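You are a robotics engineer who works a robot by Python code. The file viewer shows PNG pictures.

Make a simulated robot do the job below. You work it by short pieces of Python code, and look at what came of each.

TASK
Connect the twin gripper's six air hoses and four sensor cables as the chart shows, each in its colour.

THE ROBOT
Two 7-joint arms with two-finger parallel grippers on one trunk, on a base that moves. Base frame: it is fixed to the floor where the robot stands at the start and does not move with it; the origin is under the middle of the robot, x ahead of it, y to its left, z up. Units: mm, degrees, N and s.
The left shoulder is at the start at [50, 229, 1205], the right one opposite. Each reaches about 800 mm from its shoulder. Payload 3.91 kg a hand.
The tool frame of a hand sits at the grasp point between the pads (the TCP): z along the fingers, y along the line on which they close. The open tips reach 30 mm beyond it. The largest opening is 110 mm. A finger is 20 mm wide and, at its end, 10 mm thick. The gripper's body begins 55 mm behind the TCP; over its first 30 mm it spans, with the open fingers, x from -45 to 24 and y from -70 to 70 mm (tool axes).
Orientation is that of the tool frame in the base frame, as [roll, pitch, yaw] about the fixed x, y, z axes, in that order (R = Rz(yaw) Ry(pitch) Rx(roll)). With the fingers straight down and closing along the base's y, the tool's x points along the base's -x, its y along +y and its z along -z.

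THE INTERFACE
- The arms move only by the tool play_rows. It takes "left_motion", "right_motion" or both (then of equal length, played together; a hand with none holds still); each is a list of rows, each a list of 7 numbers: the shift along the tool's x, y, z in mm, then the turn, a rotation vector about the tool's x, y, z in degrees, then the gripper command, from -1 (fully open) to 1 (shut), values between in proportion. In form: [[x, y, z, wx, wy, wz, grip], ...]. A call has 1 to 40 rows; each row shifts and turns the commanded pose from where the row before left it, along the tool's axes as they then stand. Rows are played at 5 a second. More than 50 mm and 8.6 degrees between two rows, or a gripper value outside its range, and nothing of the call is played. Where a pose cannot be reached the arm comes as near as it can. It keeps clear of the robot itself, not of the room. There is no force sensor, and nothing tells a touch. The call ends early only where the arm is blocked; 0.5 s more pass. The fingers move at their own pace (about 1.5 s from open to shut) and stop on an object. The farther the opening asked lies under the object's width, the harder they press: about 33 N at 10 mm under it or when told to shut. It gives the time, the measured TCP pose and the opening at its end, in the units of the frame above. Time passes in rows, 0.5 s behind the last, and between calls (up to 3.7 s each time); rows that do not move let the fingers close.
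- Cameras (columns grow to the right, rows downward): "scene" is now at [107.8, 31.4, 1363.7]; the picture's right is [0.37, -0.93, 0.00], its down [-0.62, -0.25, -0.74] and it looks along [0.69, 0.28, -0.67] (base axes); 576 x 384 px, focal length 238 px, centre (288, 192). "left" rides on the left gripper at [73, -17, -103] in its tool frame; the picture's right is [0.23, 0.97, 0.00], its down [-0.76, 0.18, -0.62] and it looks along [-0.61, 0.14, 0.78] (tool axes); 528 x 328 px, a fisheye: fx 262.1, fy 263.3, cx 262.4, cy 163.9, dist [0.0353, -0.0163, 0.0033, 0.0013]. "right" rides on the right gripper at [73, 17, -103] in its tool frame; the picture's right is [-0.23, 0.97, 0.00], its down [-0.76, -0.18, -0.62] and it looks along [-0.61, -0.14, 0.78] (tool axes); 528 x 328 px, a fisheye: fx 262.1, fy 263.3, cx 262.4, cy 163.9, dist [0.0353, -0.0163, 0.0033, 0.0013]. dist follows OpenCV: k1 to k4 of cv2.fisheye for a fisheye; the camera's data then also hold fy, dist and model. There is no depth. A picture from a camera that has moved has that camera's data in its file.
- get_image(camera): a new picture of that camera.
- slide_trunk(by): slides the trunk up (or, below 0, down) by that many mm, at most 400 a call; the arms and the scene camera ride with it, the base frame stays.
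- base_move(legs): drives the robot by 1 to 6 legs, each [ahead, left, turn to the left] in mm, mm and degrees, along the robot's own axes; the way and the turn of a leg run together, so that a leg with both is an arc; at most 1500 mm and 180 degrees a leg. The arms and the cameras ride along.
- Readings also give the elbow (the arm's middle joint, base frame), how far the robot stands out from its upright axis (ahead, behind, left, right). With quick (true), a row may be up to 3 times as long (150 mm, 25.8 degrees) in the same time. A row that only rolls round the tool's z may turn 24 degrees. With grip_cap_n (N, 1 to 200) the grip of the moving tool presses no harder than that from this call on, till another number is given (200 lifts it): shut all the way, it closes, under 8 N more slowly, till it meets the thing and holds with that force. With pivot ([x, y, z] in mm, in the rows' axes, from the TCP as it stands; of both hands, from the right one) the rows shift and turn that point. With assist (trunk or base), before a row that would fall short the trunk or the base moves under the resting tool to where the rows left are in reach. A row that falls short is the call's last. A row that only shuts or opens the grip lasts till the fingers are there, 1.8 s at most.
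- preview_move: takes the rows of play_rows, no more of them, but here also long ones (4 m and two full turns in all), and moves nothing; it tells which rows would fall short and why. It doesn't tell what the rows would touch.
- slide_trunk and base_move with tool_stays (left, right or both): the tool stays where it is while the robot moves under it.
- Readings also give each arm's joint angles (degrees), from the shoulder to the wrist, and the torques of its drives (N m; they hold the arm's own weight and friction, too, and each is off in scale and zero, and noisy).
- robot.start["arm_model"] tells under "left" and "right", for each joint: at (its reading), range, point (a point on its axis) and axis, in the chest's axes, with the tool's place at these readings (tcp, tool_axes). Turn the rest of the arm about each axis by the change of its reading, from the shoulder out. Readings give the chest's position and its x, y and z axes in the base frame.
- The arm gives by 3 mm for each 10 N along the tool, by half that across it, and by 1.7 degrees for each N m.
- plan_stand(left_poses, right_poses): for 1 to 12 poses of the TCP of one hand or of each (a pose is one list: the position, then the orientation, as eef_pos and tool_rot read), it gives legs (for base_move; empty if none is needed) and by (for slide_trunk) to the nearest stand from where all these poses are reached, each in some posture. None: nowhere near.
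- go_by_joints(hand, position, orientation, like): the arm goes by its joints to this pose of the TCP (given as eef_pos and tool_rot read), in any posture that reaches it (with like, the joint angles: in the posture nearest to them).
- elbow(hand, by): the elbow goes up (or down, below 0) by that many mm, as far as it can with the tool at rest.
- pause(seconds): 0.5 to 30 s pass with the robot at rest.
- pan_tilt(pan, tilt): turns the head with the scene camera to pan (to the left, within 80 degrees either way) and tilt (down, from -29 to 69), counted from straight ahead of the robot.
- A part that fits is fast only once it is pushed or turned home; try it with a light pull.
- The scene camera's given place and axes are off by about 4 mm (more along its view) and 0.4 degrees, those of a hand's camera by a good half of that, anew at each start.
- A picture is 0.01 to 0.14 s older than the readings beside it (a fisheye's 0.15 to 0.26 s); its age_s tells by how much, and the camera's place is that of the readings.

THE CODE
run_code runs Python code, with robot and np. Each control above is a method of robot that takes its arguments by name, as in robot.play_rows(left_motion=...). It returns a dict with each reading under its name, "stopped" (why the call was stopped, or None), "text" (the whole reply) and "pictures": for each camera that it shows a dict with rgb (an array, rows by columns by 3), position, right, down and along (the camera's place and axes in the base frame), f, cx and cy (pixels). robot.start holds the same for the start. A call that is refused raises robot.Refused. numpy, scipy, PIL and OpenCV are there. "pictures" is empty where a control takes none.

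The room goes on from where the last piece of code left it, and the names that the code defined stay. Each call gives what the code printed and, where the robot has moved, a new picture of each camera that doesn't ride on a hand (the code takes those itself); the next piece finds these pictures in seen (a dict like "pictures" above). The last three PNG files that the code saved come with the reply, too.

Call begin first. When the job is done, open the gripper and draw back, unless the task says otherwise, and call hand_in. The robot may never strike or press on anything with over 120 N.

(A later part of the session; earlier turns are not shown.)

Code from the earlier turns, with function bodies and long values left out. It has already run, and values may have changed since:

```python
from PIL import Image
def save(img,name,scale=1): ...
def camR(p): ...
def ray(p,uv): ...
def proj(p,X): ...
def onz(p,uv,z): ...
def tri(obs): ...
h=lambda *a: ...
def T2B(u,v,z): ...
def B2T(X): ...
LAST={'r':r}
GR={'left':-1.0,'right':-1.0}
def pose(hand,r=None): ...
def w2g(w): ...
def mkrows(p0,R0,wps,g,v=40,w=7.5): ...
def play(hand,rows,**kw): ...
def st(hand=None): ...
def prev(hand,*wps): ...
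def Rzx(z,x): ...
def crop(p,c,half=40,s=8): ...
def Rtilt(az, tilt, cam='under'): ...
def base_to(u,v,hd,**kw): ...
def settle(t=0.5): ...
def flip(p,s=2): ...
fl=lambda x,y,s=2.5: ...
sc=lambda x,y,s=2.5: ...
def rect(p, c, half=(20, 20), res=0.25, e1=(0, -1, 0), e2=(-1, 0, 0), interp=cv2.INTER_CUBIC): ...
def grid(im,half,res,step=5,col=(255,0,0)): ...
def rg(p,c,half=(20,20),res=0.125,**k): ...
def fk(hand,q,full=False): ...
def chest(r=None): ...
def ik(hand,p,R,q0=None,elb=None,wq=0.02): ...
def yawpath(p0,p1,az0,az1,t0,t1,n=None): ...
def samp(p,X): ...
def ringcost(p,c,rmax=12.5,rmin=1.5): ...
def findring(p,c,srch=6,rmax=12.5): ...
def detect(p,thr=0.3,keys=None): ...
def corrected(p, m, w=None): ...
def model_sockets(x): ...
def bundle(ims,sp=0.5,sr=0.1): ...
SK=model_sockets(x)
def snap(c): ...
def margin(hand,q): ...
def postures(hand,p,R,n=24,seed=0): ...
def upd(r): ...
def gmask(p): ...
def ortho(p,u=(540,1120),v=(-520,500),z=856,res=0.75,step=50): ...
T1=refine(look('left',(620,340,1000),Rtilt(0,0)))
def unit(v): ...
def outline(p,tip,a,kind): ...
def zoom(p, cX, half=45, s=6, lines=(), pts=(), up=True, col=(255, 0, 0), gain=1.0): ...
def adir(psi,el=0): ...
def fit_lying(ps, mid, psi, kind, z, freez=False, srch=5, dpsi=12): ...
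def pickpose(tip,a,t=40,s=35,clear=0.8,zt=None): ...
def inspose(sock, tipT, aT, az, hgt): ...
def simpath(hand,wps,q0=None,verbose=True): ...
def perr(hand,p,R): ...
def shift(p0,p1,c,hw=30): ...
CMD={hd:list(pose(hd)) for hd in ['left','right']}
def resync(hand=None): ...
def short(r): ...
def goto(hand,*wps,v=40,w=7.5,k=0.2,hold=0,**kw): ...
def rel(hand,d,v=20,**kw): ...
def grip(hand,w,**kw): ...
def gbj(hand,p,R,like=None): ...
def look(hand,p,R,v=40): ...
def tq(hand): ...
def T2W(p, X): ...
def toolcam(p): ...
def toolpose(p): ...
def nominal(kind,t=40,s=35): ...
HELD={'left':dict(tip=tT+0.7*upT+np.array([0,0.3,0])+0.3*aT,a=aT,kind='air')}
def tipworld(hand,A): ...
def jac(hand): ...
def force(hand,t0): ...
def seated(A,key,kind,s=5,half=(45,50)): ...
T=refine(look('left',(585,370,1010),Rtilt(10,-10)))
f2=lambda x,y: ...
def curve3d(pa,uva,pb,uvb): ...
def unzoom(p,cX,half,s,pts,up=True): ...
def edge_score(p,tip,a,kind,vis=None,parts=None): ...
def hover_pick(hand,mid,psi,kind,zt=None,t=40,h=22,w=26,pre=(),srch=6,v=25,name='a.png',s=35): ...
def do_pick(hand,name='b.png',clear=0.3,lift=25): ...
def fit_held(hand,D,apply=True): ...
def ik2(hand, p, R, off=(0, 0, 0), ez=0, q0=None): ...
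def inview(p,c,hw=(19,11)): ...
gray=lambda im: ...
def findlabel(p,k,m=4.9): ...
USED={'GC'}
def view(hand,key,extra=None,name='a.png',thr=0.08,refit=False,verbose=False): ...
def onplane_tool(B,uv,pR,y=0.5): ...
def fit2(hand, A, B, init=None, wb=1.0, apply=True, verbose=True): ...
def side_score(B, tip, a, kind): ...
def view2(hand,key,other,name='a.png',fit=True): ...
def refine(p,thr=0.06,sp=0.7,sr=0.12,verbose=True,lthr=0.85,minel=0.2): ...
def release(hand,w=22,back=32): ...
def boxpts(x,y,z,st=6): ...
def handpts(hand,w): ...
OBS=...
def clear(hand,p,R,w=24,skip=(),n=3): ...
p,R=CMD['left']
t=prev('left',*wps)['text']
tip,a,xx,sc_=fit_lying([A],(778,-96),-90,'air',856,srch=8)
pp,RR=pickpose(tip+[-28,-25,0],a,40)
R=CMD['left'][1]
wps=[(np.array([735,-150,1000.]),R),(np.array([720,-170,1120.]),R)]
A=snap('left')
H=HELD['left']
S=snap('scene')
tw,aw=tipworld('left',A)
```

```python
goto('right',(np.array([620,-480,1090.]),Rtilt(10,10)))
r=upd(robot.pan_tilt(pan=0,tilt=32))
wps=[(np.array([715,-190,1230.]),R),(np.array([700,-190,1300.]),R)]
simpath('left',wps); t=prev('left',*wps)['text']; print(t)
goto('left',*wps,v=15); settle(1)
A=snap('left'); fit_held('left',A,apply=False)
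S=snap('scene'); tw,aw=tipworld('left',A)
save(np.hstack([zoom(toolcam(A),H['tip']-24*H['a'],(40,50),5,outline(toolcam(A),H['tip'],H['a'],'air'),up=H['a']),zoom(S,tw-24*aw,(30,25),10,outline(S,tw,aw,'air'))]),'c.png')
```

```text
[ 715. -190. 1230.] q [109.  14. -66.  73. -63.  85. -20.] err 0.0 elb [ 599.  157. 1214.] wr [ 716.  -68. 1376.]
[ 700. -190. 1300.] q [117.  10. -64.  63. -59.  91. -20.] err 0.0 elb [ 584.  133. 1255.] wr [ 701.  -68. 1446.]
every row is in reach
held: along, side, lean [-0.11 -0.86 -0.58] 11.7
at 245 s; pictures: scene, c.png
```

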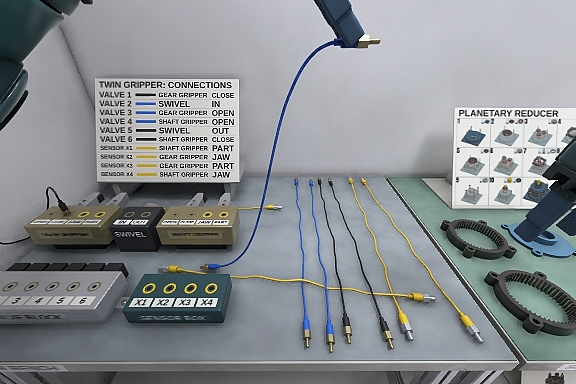

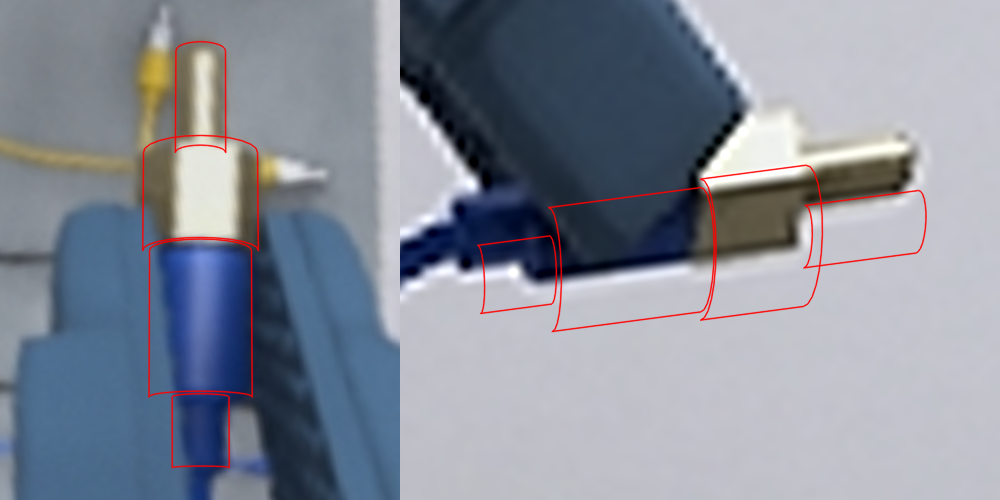

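```python
r=upd(robot.slide_trunk(by=100,tool_stays='left'))
base_to(185,-130,0,tool_stays='left'); settle(); resync(); st(); print(chest()[0])
p0=CMD['left'][0]
wps=yawpath(p0,(660,-110,1330),90,10,-40,50,6)
simpath('left',wps); t=prev('left',*wps)['text']; print(t)
```

```text
base [ 180.28 -130.9 ] -0.3000000000000007 [575.0, 295.0, 335.0, 591.0]
left p [ 701.73 -190.77 1298.8 ] z [-0.   -0.64 -0.77] x [-0.01 -0.77  0.64] w 10.9 elb [ 528.19  127.32 1297.3 ] q [106.0, 9.6, -67.9, 58.9, -65.5, 85.7, -32.2]
right p [ 538.44 -481.09 1189.4 ] z [ 0.17  0.03 -0.99] x [-0.97 -0.17 -0.17] w 60.1 elb [ 298.46 -660.56 1248.1 ] q [118.9, 78.3, -86.8, 118.0, -74.3, 106.3, -147.6]
[ 181.63 -131.94 1206.3 ]
[ 695. -177. 1304.] q [112.   0. -71.  42. -66. 104. -49.] err 0.0 elb [ 517.   76. 1331.] wr [ 713.  -99. 1476.]
[ 688. -164. 1309.] q [119.  -7. -79.  31. -70. 114. -68.] err 0.0 elb [ 499.   36. 1355.] wr [ 703. -134. 1496.]
[ 681. -150. 1314.] q [124.  -7. -90.  39. -69. 114. -81.] err 0.0 elb [ 485.   38. 1378.] wr [ 670. -163. 1504.]
[ 674. -137. 1320.] q [128.  -1. -92.  56. -77. 110. -88.] err 0.0 elb [ 477.   67. 1396.] wr [ 622. -176. 1498.]
[ 667. -123. 1325.] q [131.   6. -93.  76. -86. 103. -91.] err 0.0 elb [ 467.  108. 1410.] wr [ 567. -167. 1480.]
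[ 660. -110. 1330.] q [133.  15. -93.  95. -98.  94. -93.] err 0.0 elb [ 455.  157. 1415.] wr [ 517. -135. 1452.]
every row is in reach
at 252 s; pictures: scene
```

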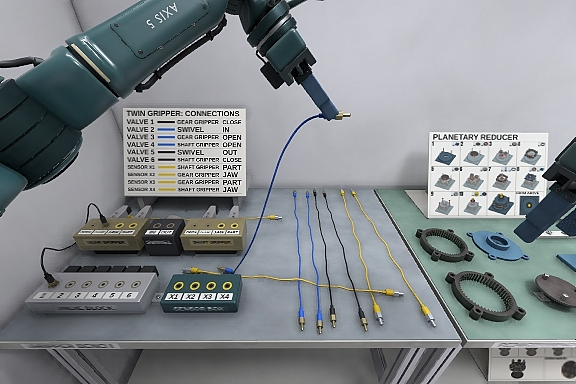

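```python
wps=yawpath(p0,(670,-120,1270),90,50,-40,5,3)+yawpath((670,-120,1270),(660,-110,1300),50,5,5,50,3)
simpath('left',wps); t=prev('left',*wps)['text']; print(t)
if 'every row' in t:
    goto('left',*wps,v=15,w=4); settle(1.5); st('left')
    A=snap('left'); fit_held('left',A,apply=False)
    save(A['rgb'][::-1,::-1].copy(),'a.png',2)
```

```text
[ 691. -167. 1289.] q [110.   4. -72.  49. -66. 102. -47.] err 0.0 elb [ 522.   99. 1320.] wr [ 710.  -89. 1461.]
[ 681. -144. 1280.] q [113.   2. -76.  49. -71. 111. -60.] err 0.0 elb [ 516.   88. 1334.] wr [ 695. -114. 1467.]
[ 670. -120. 1270.] q [115.   5. -81.  61. -77. 113. -70.] err 0.0 elb [ 512.  102. 1343.] wr [ 659. -133. 1459.]
[ 667. -117. 1280.] q [119.   6. -84.  71. -85. 112. -81.] err 0.0 elb [ 503.  108. 1360.] wr [ 613. -154. 1459.]
[ 663. -113. 1290.] q [122.  11. -85.  85. -95. 106. -89.] err 0.0 elb [ 494.  133. 1371.] wr [ 561. -151. 1446.]
[ 660. -110. 1300.] q [ 123.   18.  -85.  101. -106.   97.  -94.] err 0.0 elb [ 485.  172. 1372.] wr [ 515. -123. 1422.]
every row is in reach
left p [ 658.31 -108.46 1300.3 ] z [ 0.76  0.07 -0.64] x [-0.64 -0.06 -0.76] w 10.9 elb [ 451.42  167.89 1412.4 ] q [133.9, 17.7, -97.0, 101.3, -97.8, 86.7, -92.0]
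held: along, side, lean [-0.3   0.54 -0.31] 10.0
at 261 s; pictures: scene, a.png
```

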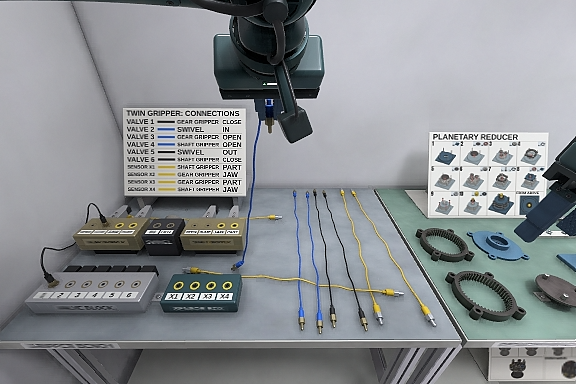

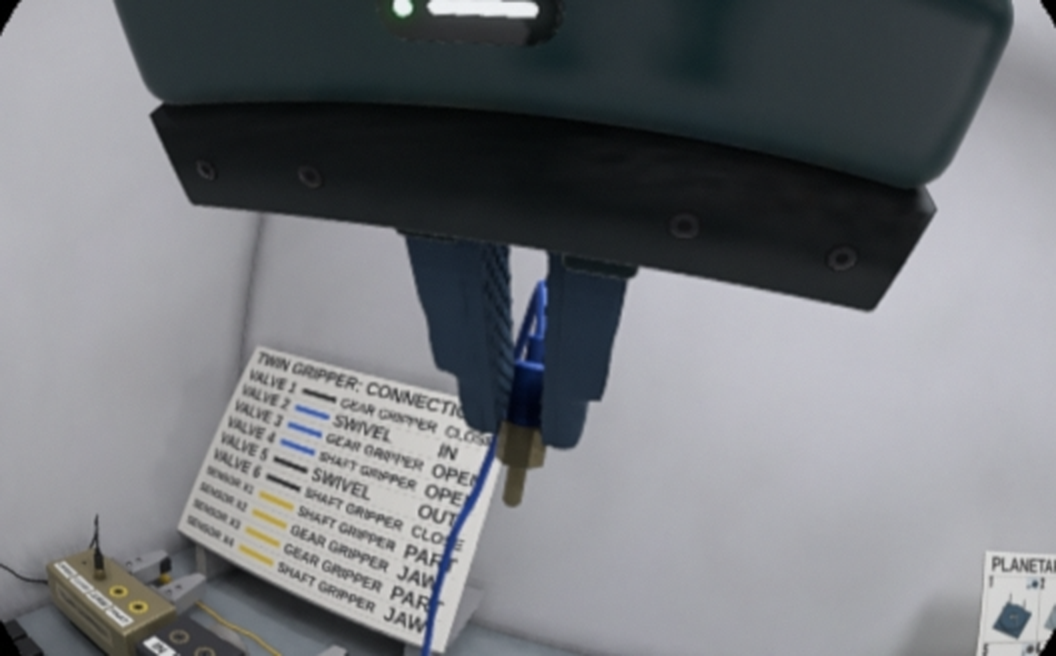

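```python
rel('left',[0,-30,45],v=12)
goto('right',(np.array([660,-330,1030.]),Rtilt(55,45))); settle(2); st('right')
S=snap('scene'); B=snap('right')
save(B['rgb'][::-1,::-1].copy(),'a.png',2); save(S['rgb'][150:330,160:400],'b.png',4)
```

```text
NOTE: right hand out of reach, approached as far as the arm can: row 6 (row 6: joint 7 at its end (1 is at the shoulder); short by 18.0 mm and 4.0 degrees)
!! short
right p [ 619.07 -376.47 1082.1 ] z [ 0.39  0.39 -0.83] x [-0.65 -0.52 -0.55] w 60.1 elb [ 328.04 -653.86 1207.4 ] q [91.8, 75.5, -84.4, 122.4, -86.8, 62.1, -172.5]
at 268 s; pictures: scene, a.png, b.png
```

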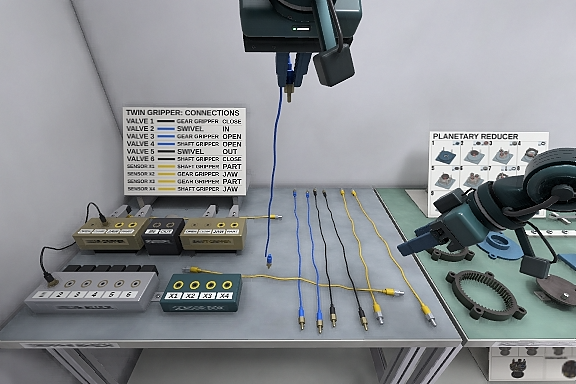

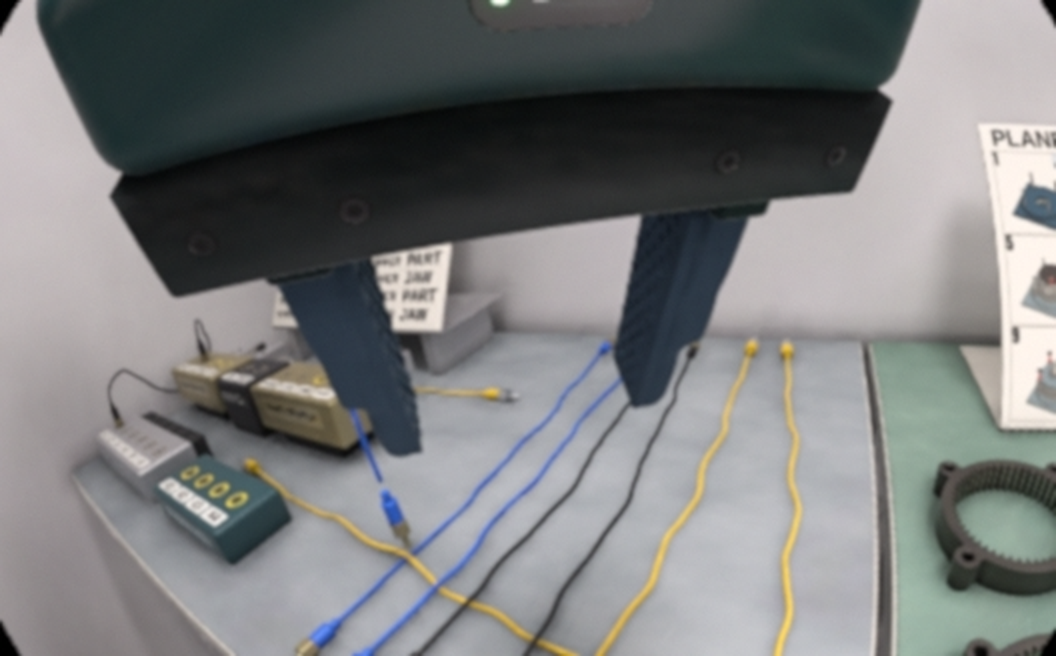

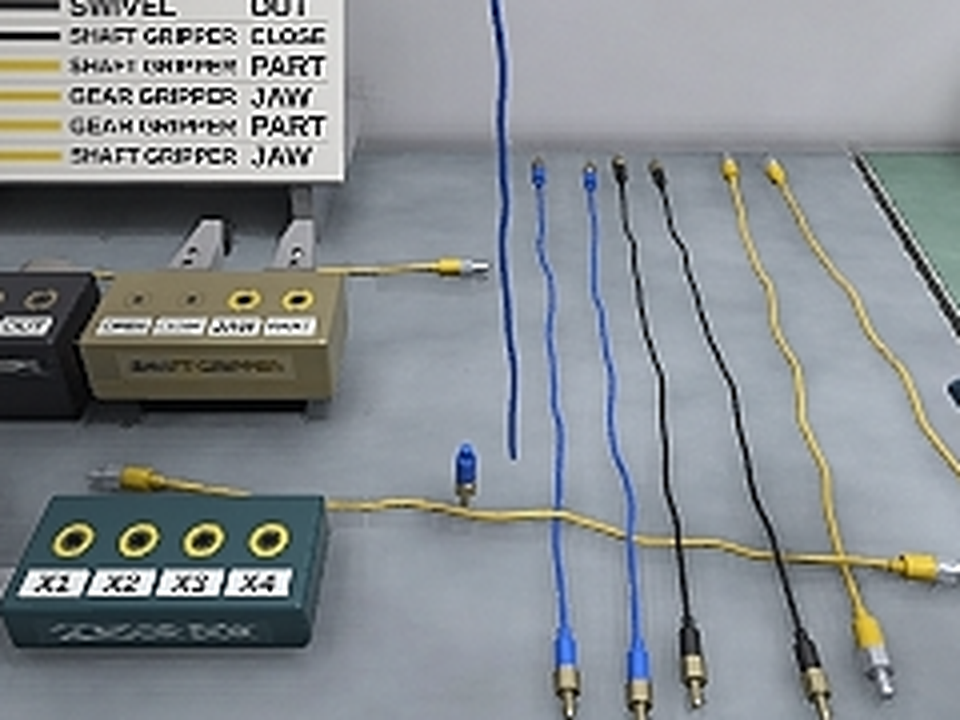

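```python
settle(4)
S=snap('scene'); B=snap('right')
save(np.hstack([np.array(Image.fromarray(S['rgb'][200:320,210:330]).resize((600,600),Image.BICUBIC)),np.array(Image.fromarray(B['rgb'][::-1,::-1][190:310,140:260].copy()).resize((600,600),Image.BICUBIC))]),'a.png')
print(CMD['left'][0])
```

```text
[ 659.66 -139.84 1344.82]
at 277 s; pictures: scene, a.png
```

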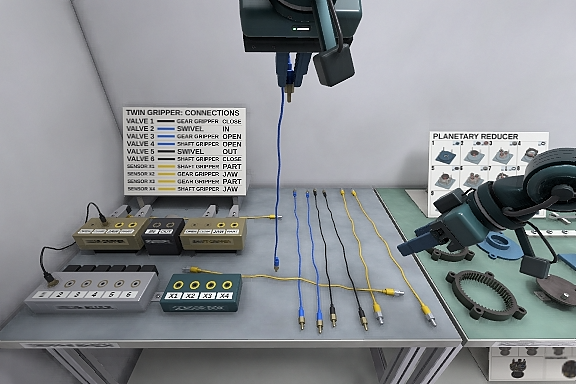

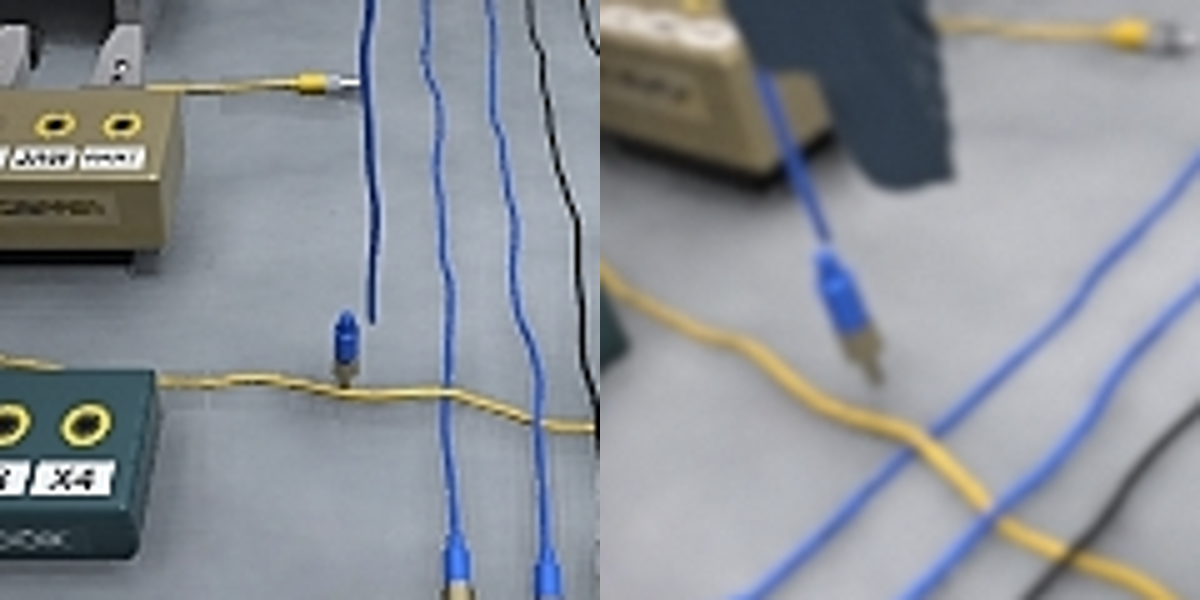

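```python
X,e=tri([(S,(279,277)),(B,(527-195.6,327-267))]); print(X,e)
off=X-CMD['left'][0]; print(off)
H=HELD['left']; R=CMD['left'][1]
ph,Rh=inspose(SK['V3'],H['tip'],H['a'],15,12); print(ph,clear('left',ph-[0,0,24],Rh,22))
p1=np.array([650,-120,865.])-off
wps=[(p1,R),(p1+[0,0,-20],R),(p1+[0,45,-50],R),(p1+[10,120,-90],R),(p1+[20,210,-150],Rtilt(10,50)),(p1+[30,300,-225],Rtilt(15,50)),(p1+[40,380,-290],Rh)]
simpath('left',wps+[(ph,Rh)]); print(prev('left',*wps,(ph,Rh))['text'])
```

```text
[ 743.5  -109.06  825.69] [1.925462578915884, 2.714151034195994]
[  83.84   30.78 -519.13]
[645.04 322.81 953.42] [(6.5, 'finger', 'valve'), (34.4, 'finger', 'coils'), (46.9, 'finger', 'plugV1')]
[ 566. -151. 1384.] q [146.  10. -88.  94. -84.  97. -92.] err 0.0 elb [ 405.  133. 1457.] wr [ 421. -163. 1506.]
[ 566. -151. 1364.] q [145.  11. -88.  98. -85.  96. -89.] err 0.0 elb [ 410.  135. 1453.] wr [ 421. -163. 1486.]
[ 566. -106. 1334.] q [143.  19. -90. 110. -87.  94. -86.] err 0.0 elb [ 412.  182. 1440.] wr [ 421. -118. 1456.]
[ 576.  -31. 1294.] q [140.  34. -93. 123. -92.  92. -88.] err 0.0 elb [ 405.  256. 1405.] wr [ 431.  -43. 1416.]
[ 586.   59. 1234.] q [ 136.   52. -100.  135. -102.   90.  -89.] err 0.0 elb [ 381.  328. 1348.] wr [ 443.   34. 1356.]
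[ 596.  149. 1159.] q [ 129.   71. -110.  142. -119.   86.  -95.] err 0.0 elb [ 331.  385. 1270.] wr [ 456.  112. 1281.]
[ 606.  229. 1094.] q [ 122.   89. -118.  139. -134.   73. -108.] err 0.0 elb [ 258.  408. 1205.] wr [ 466.  191. 1216.]
[645. 323. 953.] q [ 107.   89. -132.  117. -156.   43. -101.] err 0.0 elb [ 258.  408. 1194.] wr [ 505.  284. 1076.]
every row is in reach
at 279 s; pictures: scene
```

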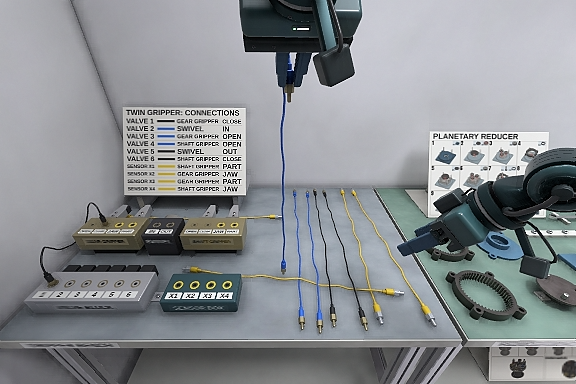

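```python
for z in (860,880,900): print(z,onz(S,(279,277),z),onz(B,(527-195.6,327-267),z))
ims=[]
for i in range(5):
    settle(0.5); S=snap('scene'); B=snap('right')
    ims.append(np.vstack([np.array(Image.fromarray(S['rgb'][230:290,250:310]).resize((240,240),Image.BICUBIC)),np.array(Image.fromarray(B['rgb'][::-1,::-1][220:290,160:230].copy()).resize((240,240),Image.BICUBIC))]))
save(np.hstack(ims),'a.png')
```

```text
860 [ 709.9  -110.66  860.  ] [ 723.74 -144.06  860.  ]
880 [ 694.09 -111.46  880.  ] [ 708.49 -166.6   880.  ]
900 [ 678.29 -112.26  900.  ] [ 693.25 -189.14  900.  ]
at 282 s; pictures: scene, a.png
```

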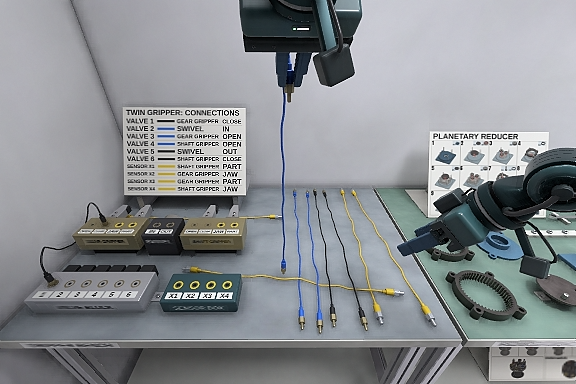

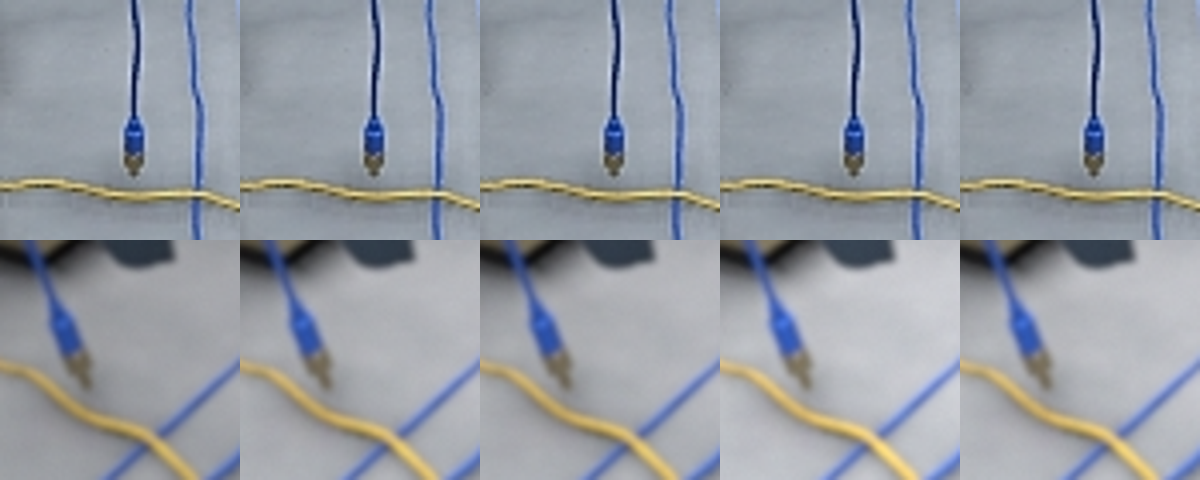

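```python
X,e=tri([(S,(283.1,273.4)),(B,(527-185.3,327-263.4))]); print(X,e)
off=X-CMD['left'][0]; print(off)
p1=np.array([655,-125,856.])-off; pa=p1.copy(); pa[2]=max(p1[2],CMD['left'][0][2])
wps=[(pa,R),(p1+[0,0,-8],R)]
simpath('left',wps)
if 855<X[2]<900:
    goto('left',*wps,v=8); settle()
    wps=[(p1+[10,70,-35],R),(p1+[15,160,-80],Rtilt(10,50))]
    goto('left',*wps,v=12); settle(); st('left')
    B=snap('right'); save(B['rgb'][::-1,::-1].copy(),'a.png',2)
```

```text
[ 721.48 -121.21  861.05] [0.3299106879876094, 0.4787526865154926]
[  61.82   18.63 -483.77]
[ 593. -144. 1345.] q [142.  12. -91.  99. -89.  93. -90.] err 0.0 elb [ 423.  142. 1442.] wr [ 448. -156. 1467.]
[ 593. -144. 1332.] q [141.  12. -92. 101. -89.  92. -88.] err 0.0 elb [ 426.  143. 1439.] wr [ 448. -156. 1454.]
left p [ 607.4   15.8 1260.9] z [ 0.76  0.13 -0.64] x [-0.63 -0.11 -0.77] w 10.9 elb [ 406.58  286.72 1384.6 ] q [136.7, 40.9, -100.2, 126.5, -99.5, 89.6, -86.7]
at 291 s; pictures: scene, a.png
```

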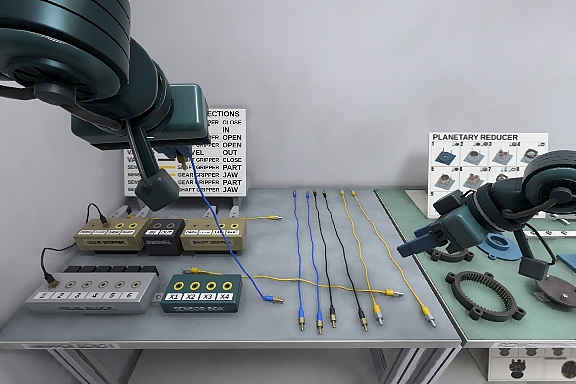

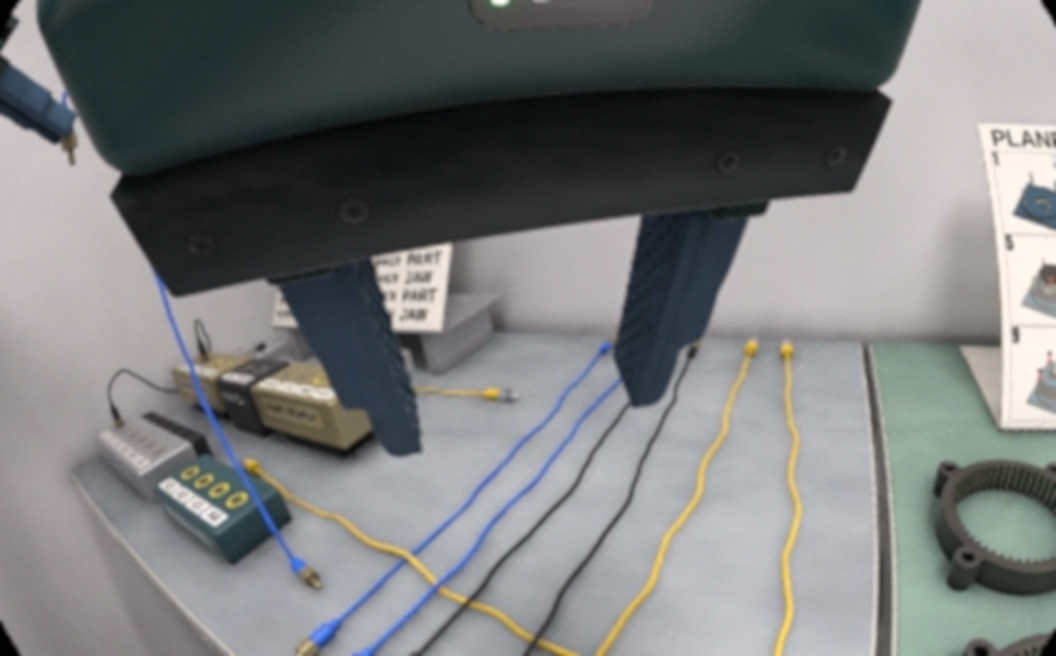

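```python
ph,Rh=inspose(SK['V3'],H['tip'],H['a'],12,12)
goto('left',(np.array([620,125,1210.]),Rh),(np.array([630,220,1120.]),Rh),v=15)
r=upd(robot.slide_trunk(by=-100,tool_stays='both')); resync()
goto('left',(np.array([640,295,1020.]),Rh),(ph+[0,0,15],Rh),(ph,Rh),v=12); st('left')
GR['right']=w2g(2)
wr=[(np.array([670,-200,1060.]),Rtilt(45,42)),(np.array([690,-10,1030.]),Rtilt(56,45))]
simpath('right',wr); t=prev('right',*wr)['text']; print(t)
if 'every row' in t: goto('right',*wr)
settle(); st('right')
e=view2('left','V3','right')
```

```text
left p [643.84 323.69 954.2 ] z [ 0.75  0.17 -0.64] x [-0.63 -0.12 -0.76] w 10.9 elb [ 226.33  405.47 1087.  ] q [115.8, 96.0, -119.3, 121.6, -132.0, 52.4, -128.0]
[ 670. -200. 1060.] q [  97.   43.  -80.  113.  -98.   64. -152.] err 0.0 elb [ 465. -560. 1135.] wr [ 580. -290. 1201.]
[ 690.  -10. 1030.] q [  94.   12.  -83.   91. -105.   56. -153.] err 0.0 elb [ 536. -409. 1125.] wr [ 615. -121. 1164.]
every row is in reach
right p [ 693.     -8.97 1030.8 ] z [ 0.4   0.59 -0.71] x [-0.4  -0.58 -0.71] w 0.0 elb [ 535.73 -408.28 1125.2 ] q [93.5, 12.0, -83.5, 90.0, -105.2, 55.7, -153.2]
fit2 along,side,across,lean,pitch [-0.36  0.64  0.3  -0.73 -0.52] -> tool tilt 49.5 tip [20.06  0.41 47.56]
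tip-socket [-0.22 -0.9  11.53] axis [ 0.    0.01 -1.  ] true-cmd [ 0.28 -1.02 -0.92] 5 3 marks
at 304 s; pictures: scene, a.png
```

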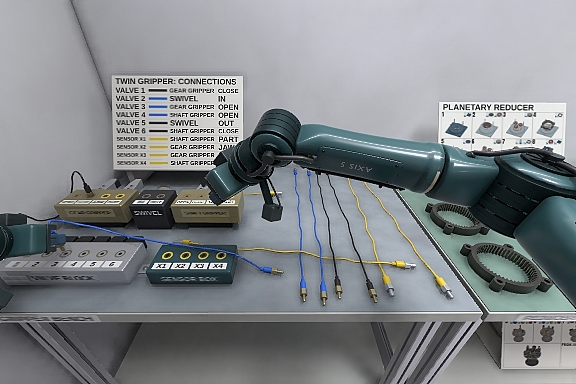

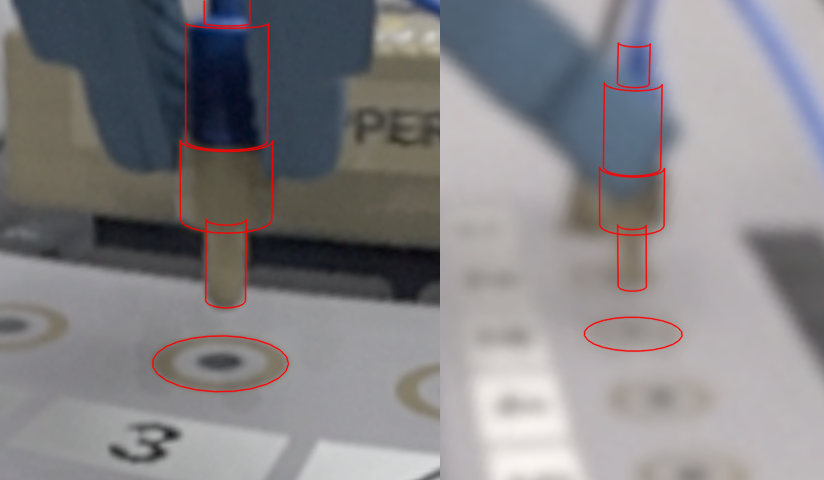

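```python
def meas(hand,key):
    settle(); A=refine(snap(hand),thr=0.1,verbose=False); tw,aw=tipworld(hand,A); LAST['A']=A
    return tw-SK[key],toolpose(A)[0]-CMD[hand][0],len(A.get('marks',[]))
def seat(hand,key,e,name='a.png',fmax=24,let_go=True,w=22):
    H=HELD[hand]; ims=[]
    def pic():
        A=LAST['A']; tw,aw=tipworld(hand,A); an=np.linspace(0,2*np.pi,25)
        ims.append(zoom(A,SK[key]+[0,0,17],(36,55),4,outline(A,tw,aw,H['kind'])+[proj(A,SK[key]+10.5*np.c_[np.cos(an),np.sin(an),0*an])],gain=1.4))
    def out():
        if ims: save(np.hstack(ims),name)
    rel(hand,[-e[0],-e[1],-(e[2]-4)],v=4); e,d,n=meas(hand,key); print('above',e,n)
    if np.hypot(e[0],e[1])>1.0 and n>=2:
        rel(hand,[-e[0],-e[1],1.0],v=4); e,d,n=meas(hand,key); print('above',e,n)
    pic(); t0=tq(hand); d0=d.copy(); g=0.7 if n>=2 else 0
    rel(hand,[-g*e[0],-g*e[1],-e[2]-7],v=2.5); e,d,n=meas(hand,key); F=force(hand,t0); print('entered',e,'F',F,n); pic()
    if e[2]>-3.0:
        rel(hand,[0,0,14],v=4); print('DID NOT ENTER'); out(); return False
    last=e[2]
    for dz in (8,5,4,3,3,3):
        rel(hand,[0,0,-dz],v=2.5); e,d,n=meas(hand,key); F=force(hand,t0); print('push',e,'give %.1f'%(d[2]-d0[2]),'F',F,n)
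        if F[2]>fmax or (e[2]<-10.6 and last<-10.2 and F[2]>15) or (e[2]<-11 and F[2]>19): break
        last=e[2]
    pic(); s=fit_held(hand,LAST['A'],apply=False); deep=e[2]
    rel(hand,[0,0,d[2]-d0[2]+3.0],v=4); e,d,n=meas(hand,key); print('pull',e,'give %.1f'%(d[2]-d0[2]),'F',force(hand,t0),n); pic()
    rel(hand,[0,0,-3.0],v=4)
    ok=deep<-10.5 and e[2]<-10.0
    if ok and let_go:
        release(hand,w+(3 if H['kind']=='sen' else 0)); USED.add(key); A=refine(snap(hand),thr=0.1,verbose=False)
        ims.append(seated(A,key,H['kind'],4,(45,55))); print('SEATED',key,len(A.get('marks',[])))
    out(); return ok
seat('left','V3',e)
```

```text
above [0.29 0.62 3.82] 6
entered [ 0.25  0.18 -4.99] F [1.66 0.08 3.78] 7
push [ 0.26  0.12 -8.19] give 6.4 F [-0.99 -0.31 12.02] 5
push [ -0.03   0.26 -12.36] give 7.2 F [-1.4  -0.3  12.95] 4
push [  0.12   0.31 -12.38] give 11.0 F [-2.35  0.61 18.45] 4
held: along, side, lean [-0.6   0.5   0.65] 5.7
pull [  0.19   0.27 -12.35] give -2.2 F [-0.04 -0.61 -4.87] 5
SEATED V3 6
at 316 s; pictures: scene, a.png
```

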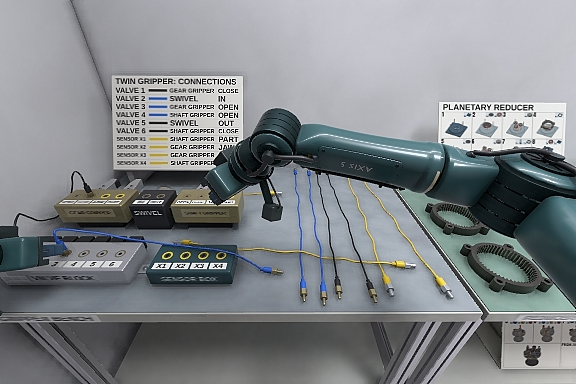

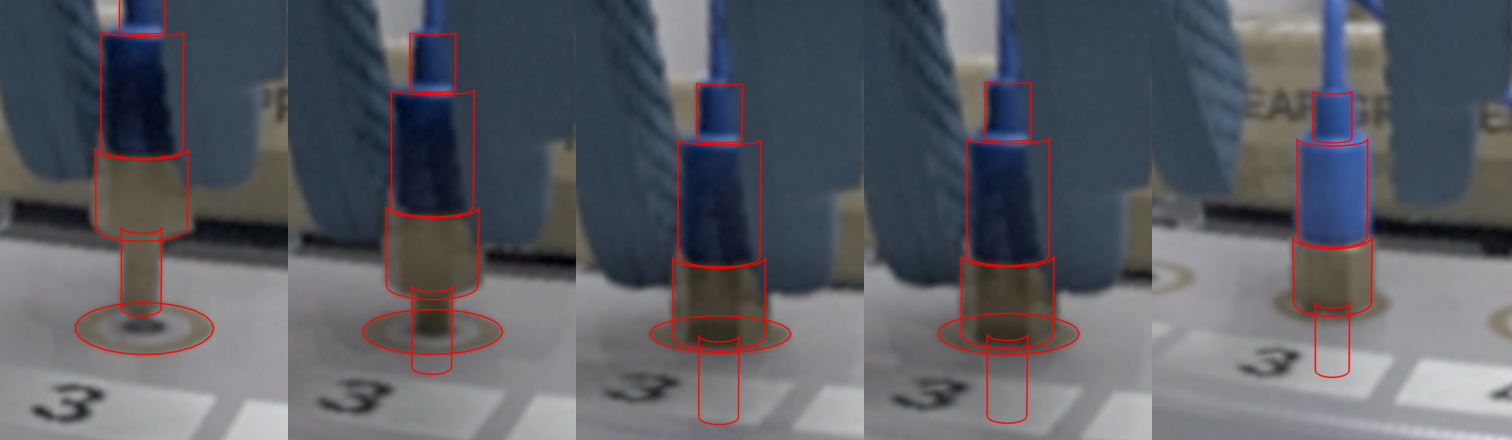

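```python
goto('right',(np.array([670,-200,1080.]),Rtilt(45,40)),(np.array([620,-400,1080.]),Rtilt(20,25)))
S=snap('scene')
p,R=CMD['left']
wps=[(p+[-15,0,60],R),(np.array([630,250,1070.]),Rtilt(30,30)),(np.array([650,50,1040.]),Rtilt(60,-5)),(np.array([650,-70,965.]),Rtilt(88,-38))]
simpath('left',wps); t=prev('left',*wps)['text']; print(t)
GR['left']=w2g(30); goto('left',*wps,v=35); settle()
A=refine(snap('left')); save(ortho(A,(580,740),(-180,20),res=0.3,step=20),'b.png')
S=snap('scene'); save(S['rgb'][200:320,130:330],'c.png',5)
```

```text
[ 606.  319. 1010.] q [ 117.  103. -108.  129. -123.   62. -136.] err 0.0 elb [ 192.  405. 1077.] wr [ 463.  288. 1132.]
[ 630.  250. 1070.] q [ 124.   74. -104.  117. -102.   93. -110.] err 0.0 elb [ 325.  390. 1162.] wr [ 548.  203. 1235.]
[ 650.   50. 1040.] q [ 114.   42. -100.   95.  -68.   92.  -67.] err 0.0 elb [ 460.  289. 1201.] wr [ 658.   64. 1229.]
[650. -70. 965.] q [ 97.  42. -98. 100. -61.  56. -43.] err 0.0 elb [ 477.  289. 1134.] wr [ 654.   47. 1115.]
every row is in reach
refine left [-0.32  0.57 -0.67 -0.02  0.1   0.05] SJ:0.1 SC:0.1 sp:0.1
at 323 s; pictures: scene, b.png, c.png
```

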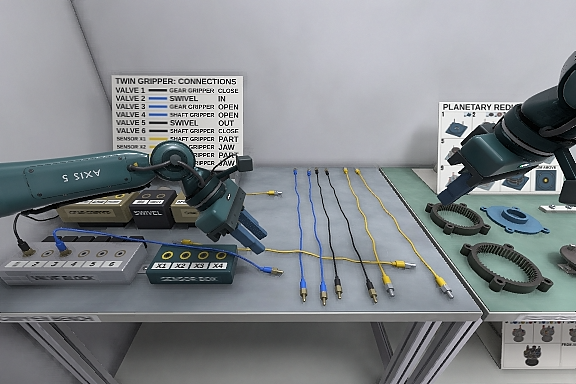

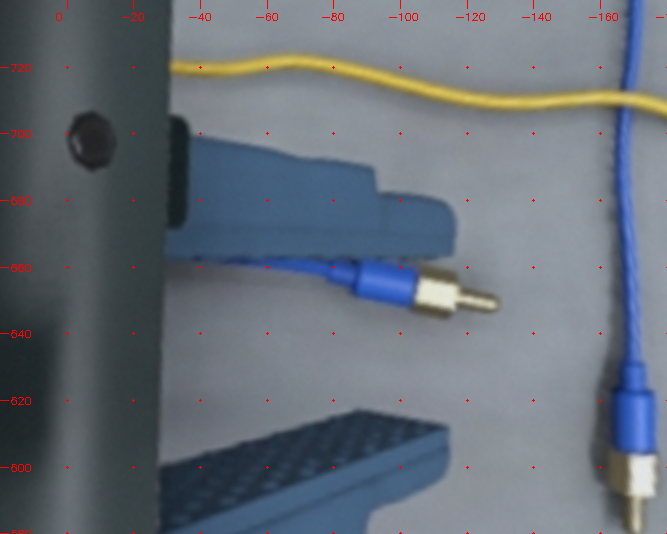

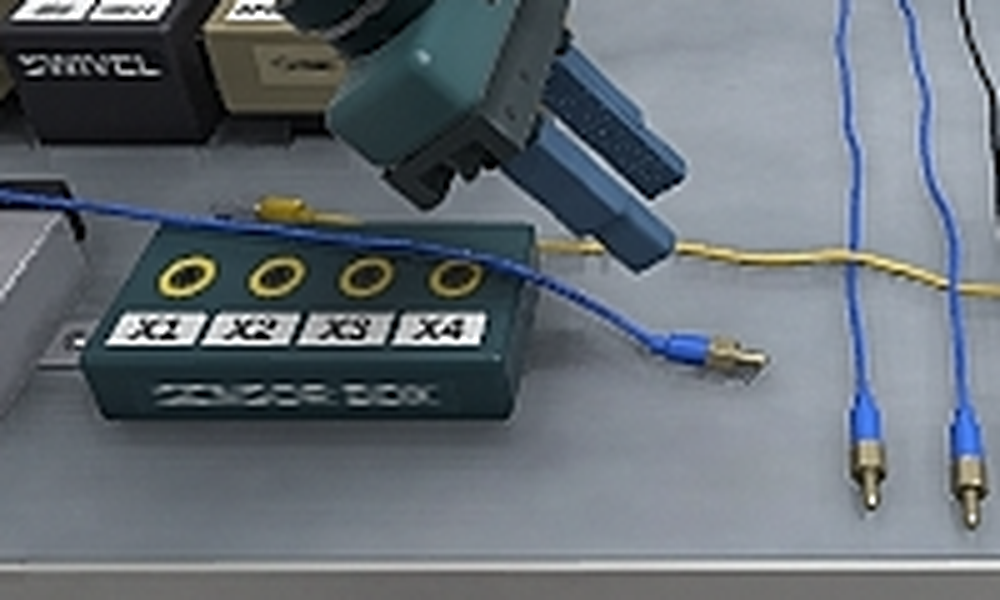

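```python
print('wall',onz(T,f2(497,532),0),onz(T,f2(444,653),0))
o=T1['position']; X=np.array([550,357.5,856]); print(o+(X-o)*(0-o[2])/(856-o[2]))
a=adir(-100); pp,RR=pickpose(np.array([653,-105,856])+24*a,a); print(clear('left',pp,RR,26))
hover_pick('left',(653,-105),-100,'air')
do_pick('left',clear=-1.2)
H=HELD['left']
for az in (0,4,8):
    ph,Rh=inspose(SK['GO'],H['tip'],H['a'],az,-12); print('GO',az,clear('left',ph,Rh,20,n=4),ik2('left',ph,Rh)[0].round())
```

```text
wall [610.59 491.53   0.  ] [329.72 486.83   0.  ]
[562.13 479.17   0.  ]
[(0.4, 'body', 'sbox'), (25.6, 'finger', 'sbox'), (40.7, 'body', 'table')]
plug [ 653.2  -104.45 -101.53] score 18.7 refined False true-cmd [ 0.38 -2.2  -0.7 ]
F down [ 0.23 -1.08  2.9 ]
width 10.5 10.5
held: along, side, lean [1.72 0.91 0.66] 12.1
GO 0 [(8.0, 'finger', 'plugGC'), (9.2, 'finger', 'gear'), (9.9, 'body', 'wall'), (24.0, 'camera', 'plugV1')] [  91.   68.  -94.   63.  -82.   37. -187.]
GO 4 [(6.2, 'finger', 'plugGC'), (9.2, 'finger', 'gear'), (13.9, 'body', 'wall'), (24.0, 'camera', 'plugV1')] [  91.   68.  -94.   66.  -90.   37. -176.]
GO 8 [(4.8, 'finger', 'plugGC'), (9.2, 'finger', 'gear'), (17.8, 'body', 'wall'), (24.6, 'camera', 'plugV1')] [  91.   68.  -94.   68.  -98.   37. -166.]
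at 329 s; pictures: scene, a.png, b.png
```

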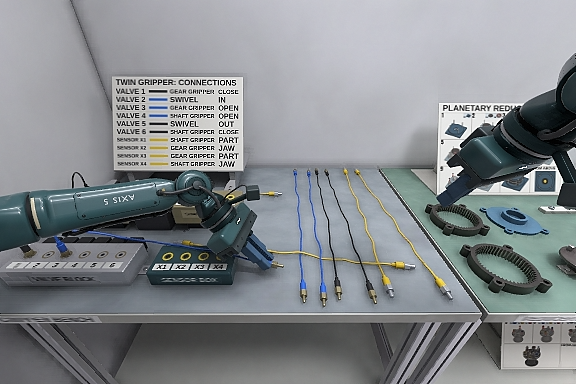

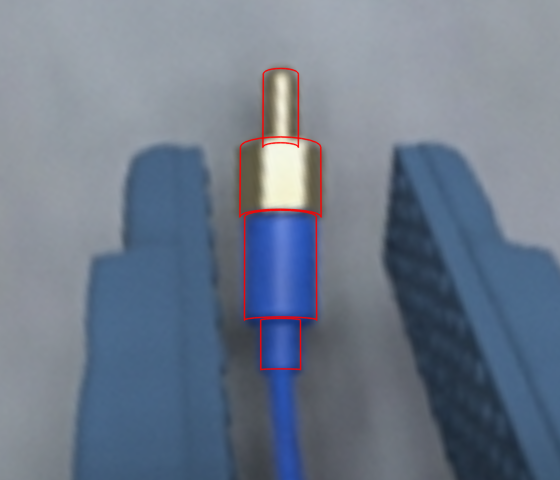

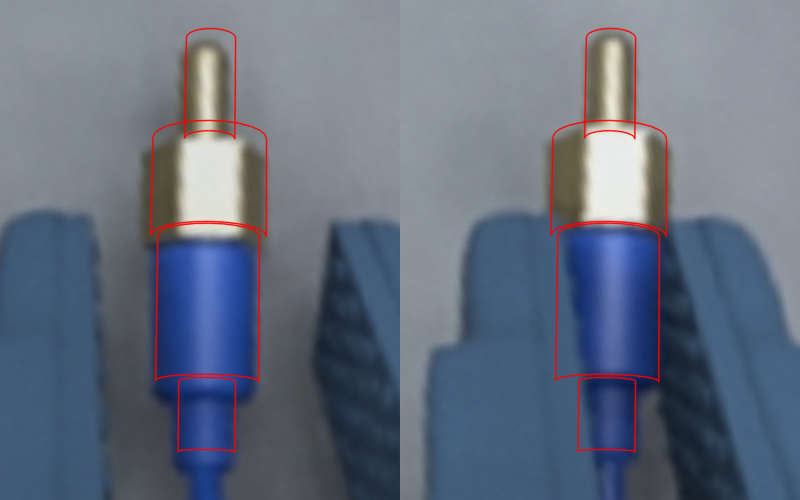

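```python
OBS['wall']=((-500,1300),(484,900),(0,2500))
ph,Rh=inspose(SK['GO'],H['tip'],H['a'],15,12); print(clear('left',ph,Rh,12,n=4))
p0,R0_=CMD['left']
wps=[(p0+[5,40,70],R0_)]+yawpath(p0+[5,40,70],(730,150,1090),80,20,-40,50,5)+[(np.array([750,300,1070.]),Rh),(ph+[-60,-20,45],Rh)]
simpath('left',wps+[(ph,Rh)]); t=prev('left',*wps,(ph,Rh))['text']; print(t)
if 'every row' in t:
    goto('left',*wps,v=20,w=5)
    wr=[(np.array([670,-200,1080.]),Rtilt(45,42)),(np.array([790,30,1060.]),Rtilt(58,45))]
    simpath('right',wr); t=prev('right',*wr)['text']; print(t)
    if 'every row' in t: goto('right',*wr)
    settle()
    A=snap('left'); B=snap('right'); save(A['rgb'][::-1,::-1].copy(),'a.png',2); save(zoom(B,[760,380,970.],(110,70),5,gain=1.3),'b.png')
```

```text
[(10.1, 'finger', 'plugGC'), (12.4, 'body', 'wall'), (33.2, 'finger', 'gear'), (48.7, 'wrist', 'wall')]
[663. -40. 974.] q [ 94.  43. -93.  92. -53.  67. -60.] err 0.0 elb [ 475.  292. 1122.] wr [ 687.   80. 1120.]
[676.  -2. 997.] q [103.  38. -97.  85. -60.  82. -66.] err 0.0 elb [ 485.  271. 1161.] wr [ 703.   64. 1174.]
[ 690.   36. 1021.] q [ 110.   35. -101.   85.  -70.   91.  -75.] err 0.0 elb [ 484.  259. 1192.] wr [ 697.   47. 1210.]
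[ 703.   74. 1044.] q [ 116.   37. -105.   91.  -84.   93.  -85.] err 0.0 elb [ 470.  266. 1215.] wr [ 670.   42. 1228.]
[ 717.  112. 1067.] q [ 120.   43. -108.  101. -100.   88.  -92.] err 0.0 elb [ 444.  294. 1223.] wr [ 631.   59. 1228.]
[ 730.  150. 1090.] q [ 123.   54. -110.  112. -119.   78.  -99.] err 0.0 elb [ 405.  335. 1209.] wr [ 593.  100. 1212.]
[ 750.  300. 1070.] q [ 121.   72. -113.  101. -116.   60. -128.] err 0.0 elb [ 336.  386. 1159.] wr [ 609.  264. 1192.]
[ 755.  390. 1037.] q [ 118.   77. -114.   89. -110.   49. -144.] err 0.0 elb [ 317.  395. 1141.] wr [ 614.  354. 1159.]
[815. 410. 992.] q [ 107.   66. -115.   71. -103.   38. -149.] err 0.0 elb [ 375.  372. 1141.] wr [ 674.  374. 1114.]
every row is in reach
[ 670. -200. 1080.] q [  98.   43.  -78.  112.  -96.   66. -152.] err 0.0 elb [ 467. -558. 1145.] wr [ 580. -290. 1221.]
[ 790.   30. 1060.] q [  99.   -2.  -89.   58.  -90.   49. -171.] err 15.8 elb [ 536. -331. 1157.] wr [ 700.  -81. 1189.]
right hand would fall short: row 2 (row 2: joint 7 at its end (1 is at the shoulder); short by 44.0 mm and 3.0 degrees; another posture of the arm reaches the last pose; with assist the robot looks for a place from which the rows are in reach)
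at 339 s; pictures: scene, a.png, b.png
```

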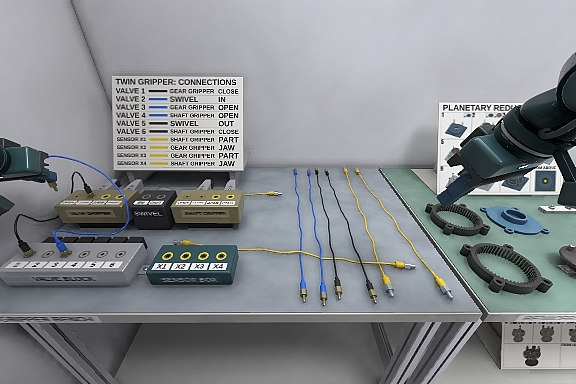

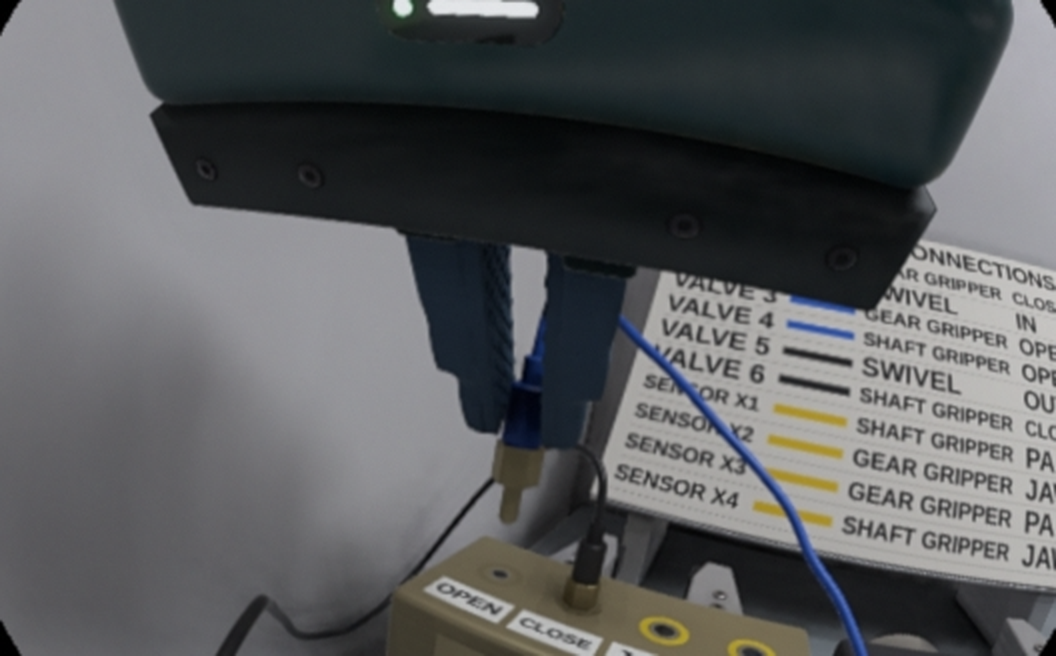

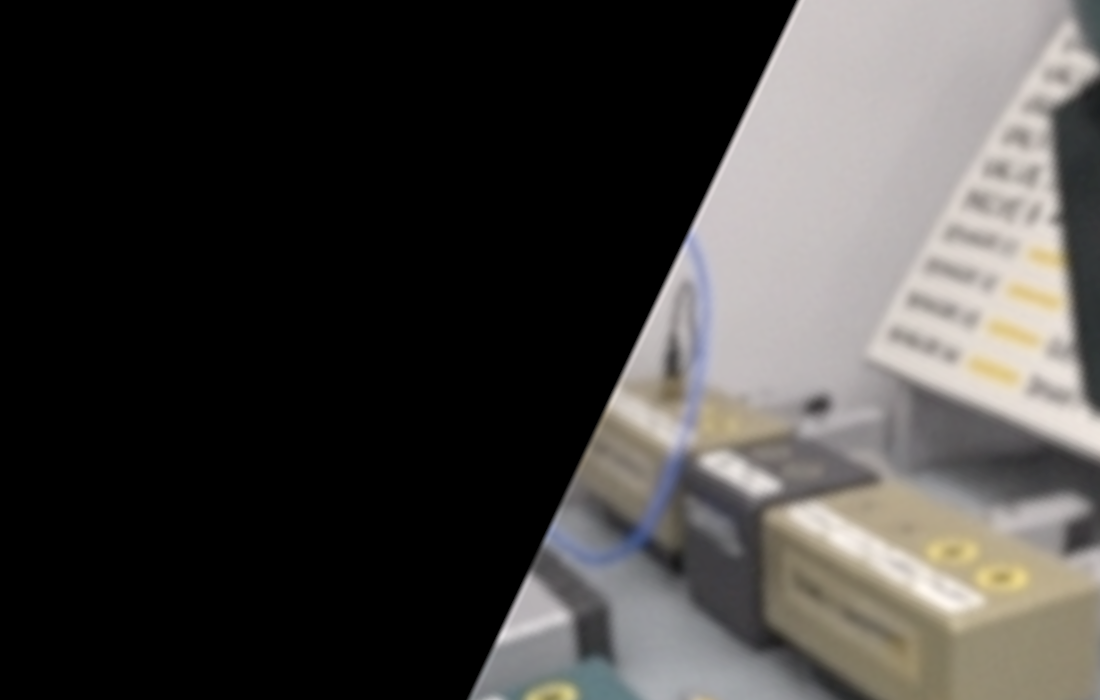

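```python
wr=[(np.array([670,-200,1080.]),Rtilt(45,42)),(np.array([735,40,1060.]),Rtilt(52,47))]
simpath('right',wr); t=prev('right',*wr)['text']; print(t)
if 'every row' in t: goto('right',*wr)
settle(); print(LAST['r']['left_width'])
A=refine(snap('left')); B=refine(snap('right')); tw,aw=tipworld('left',A)
save(np.hstack([zoom(A,tw+[0,0,15],(50,50),6,outline(A,tw,aw,'air'),gain=1.4),zoom(B,tw+[0,0,15],(30,30),10,outline(B,tw,aw,'air'),gain=1.4)]),'b.png')
save(zoom(B,[760,330,970.],(110,70),5,gain=1.3),'a.png')
```

```text
[ 670. -200. 1080.] q [  98.   43.  -78.  112.  -96.   66. -152.] err 0.0 elb [ 467. -558. 1145.] wr [ 580. -290. 1221.]
[ 735.   40. 1060.] q [  96.    1.  -83.   72. -104.   55. -156.] err 0.0 elb [ 539. -345. 1143.] wr [ 649.  -70. 1190.]
every row is in reach
10.5
refine left [-0.01  0.5   0.05  0.09  0.02  0.03] GJ:0.1 GO:0.1 go:0.2
refine right [-0.03  0.05  0.25 -0.04  0.01  0.13] SP:0.0 SJ:0.1 SC:0.0 SO:0.1 sp:0.1 sj:0.1 sc:0.1 so:0.0
at 343 s; pictures: scene, b.png, a.png
```

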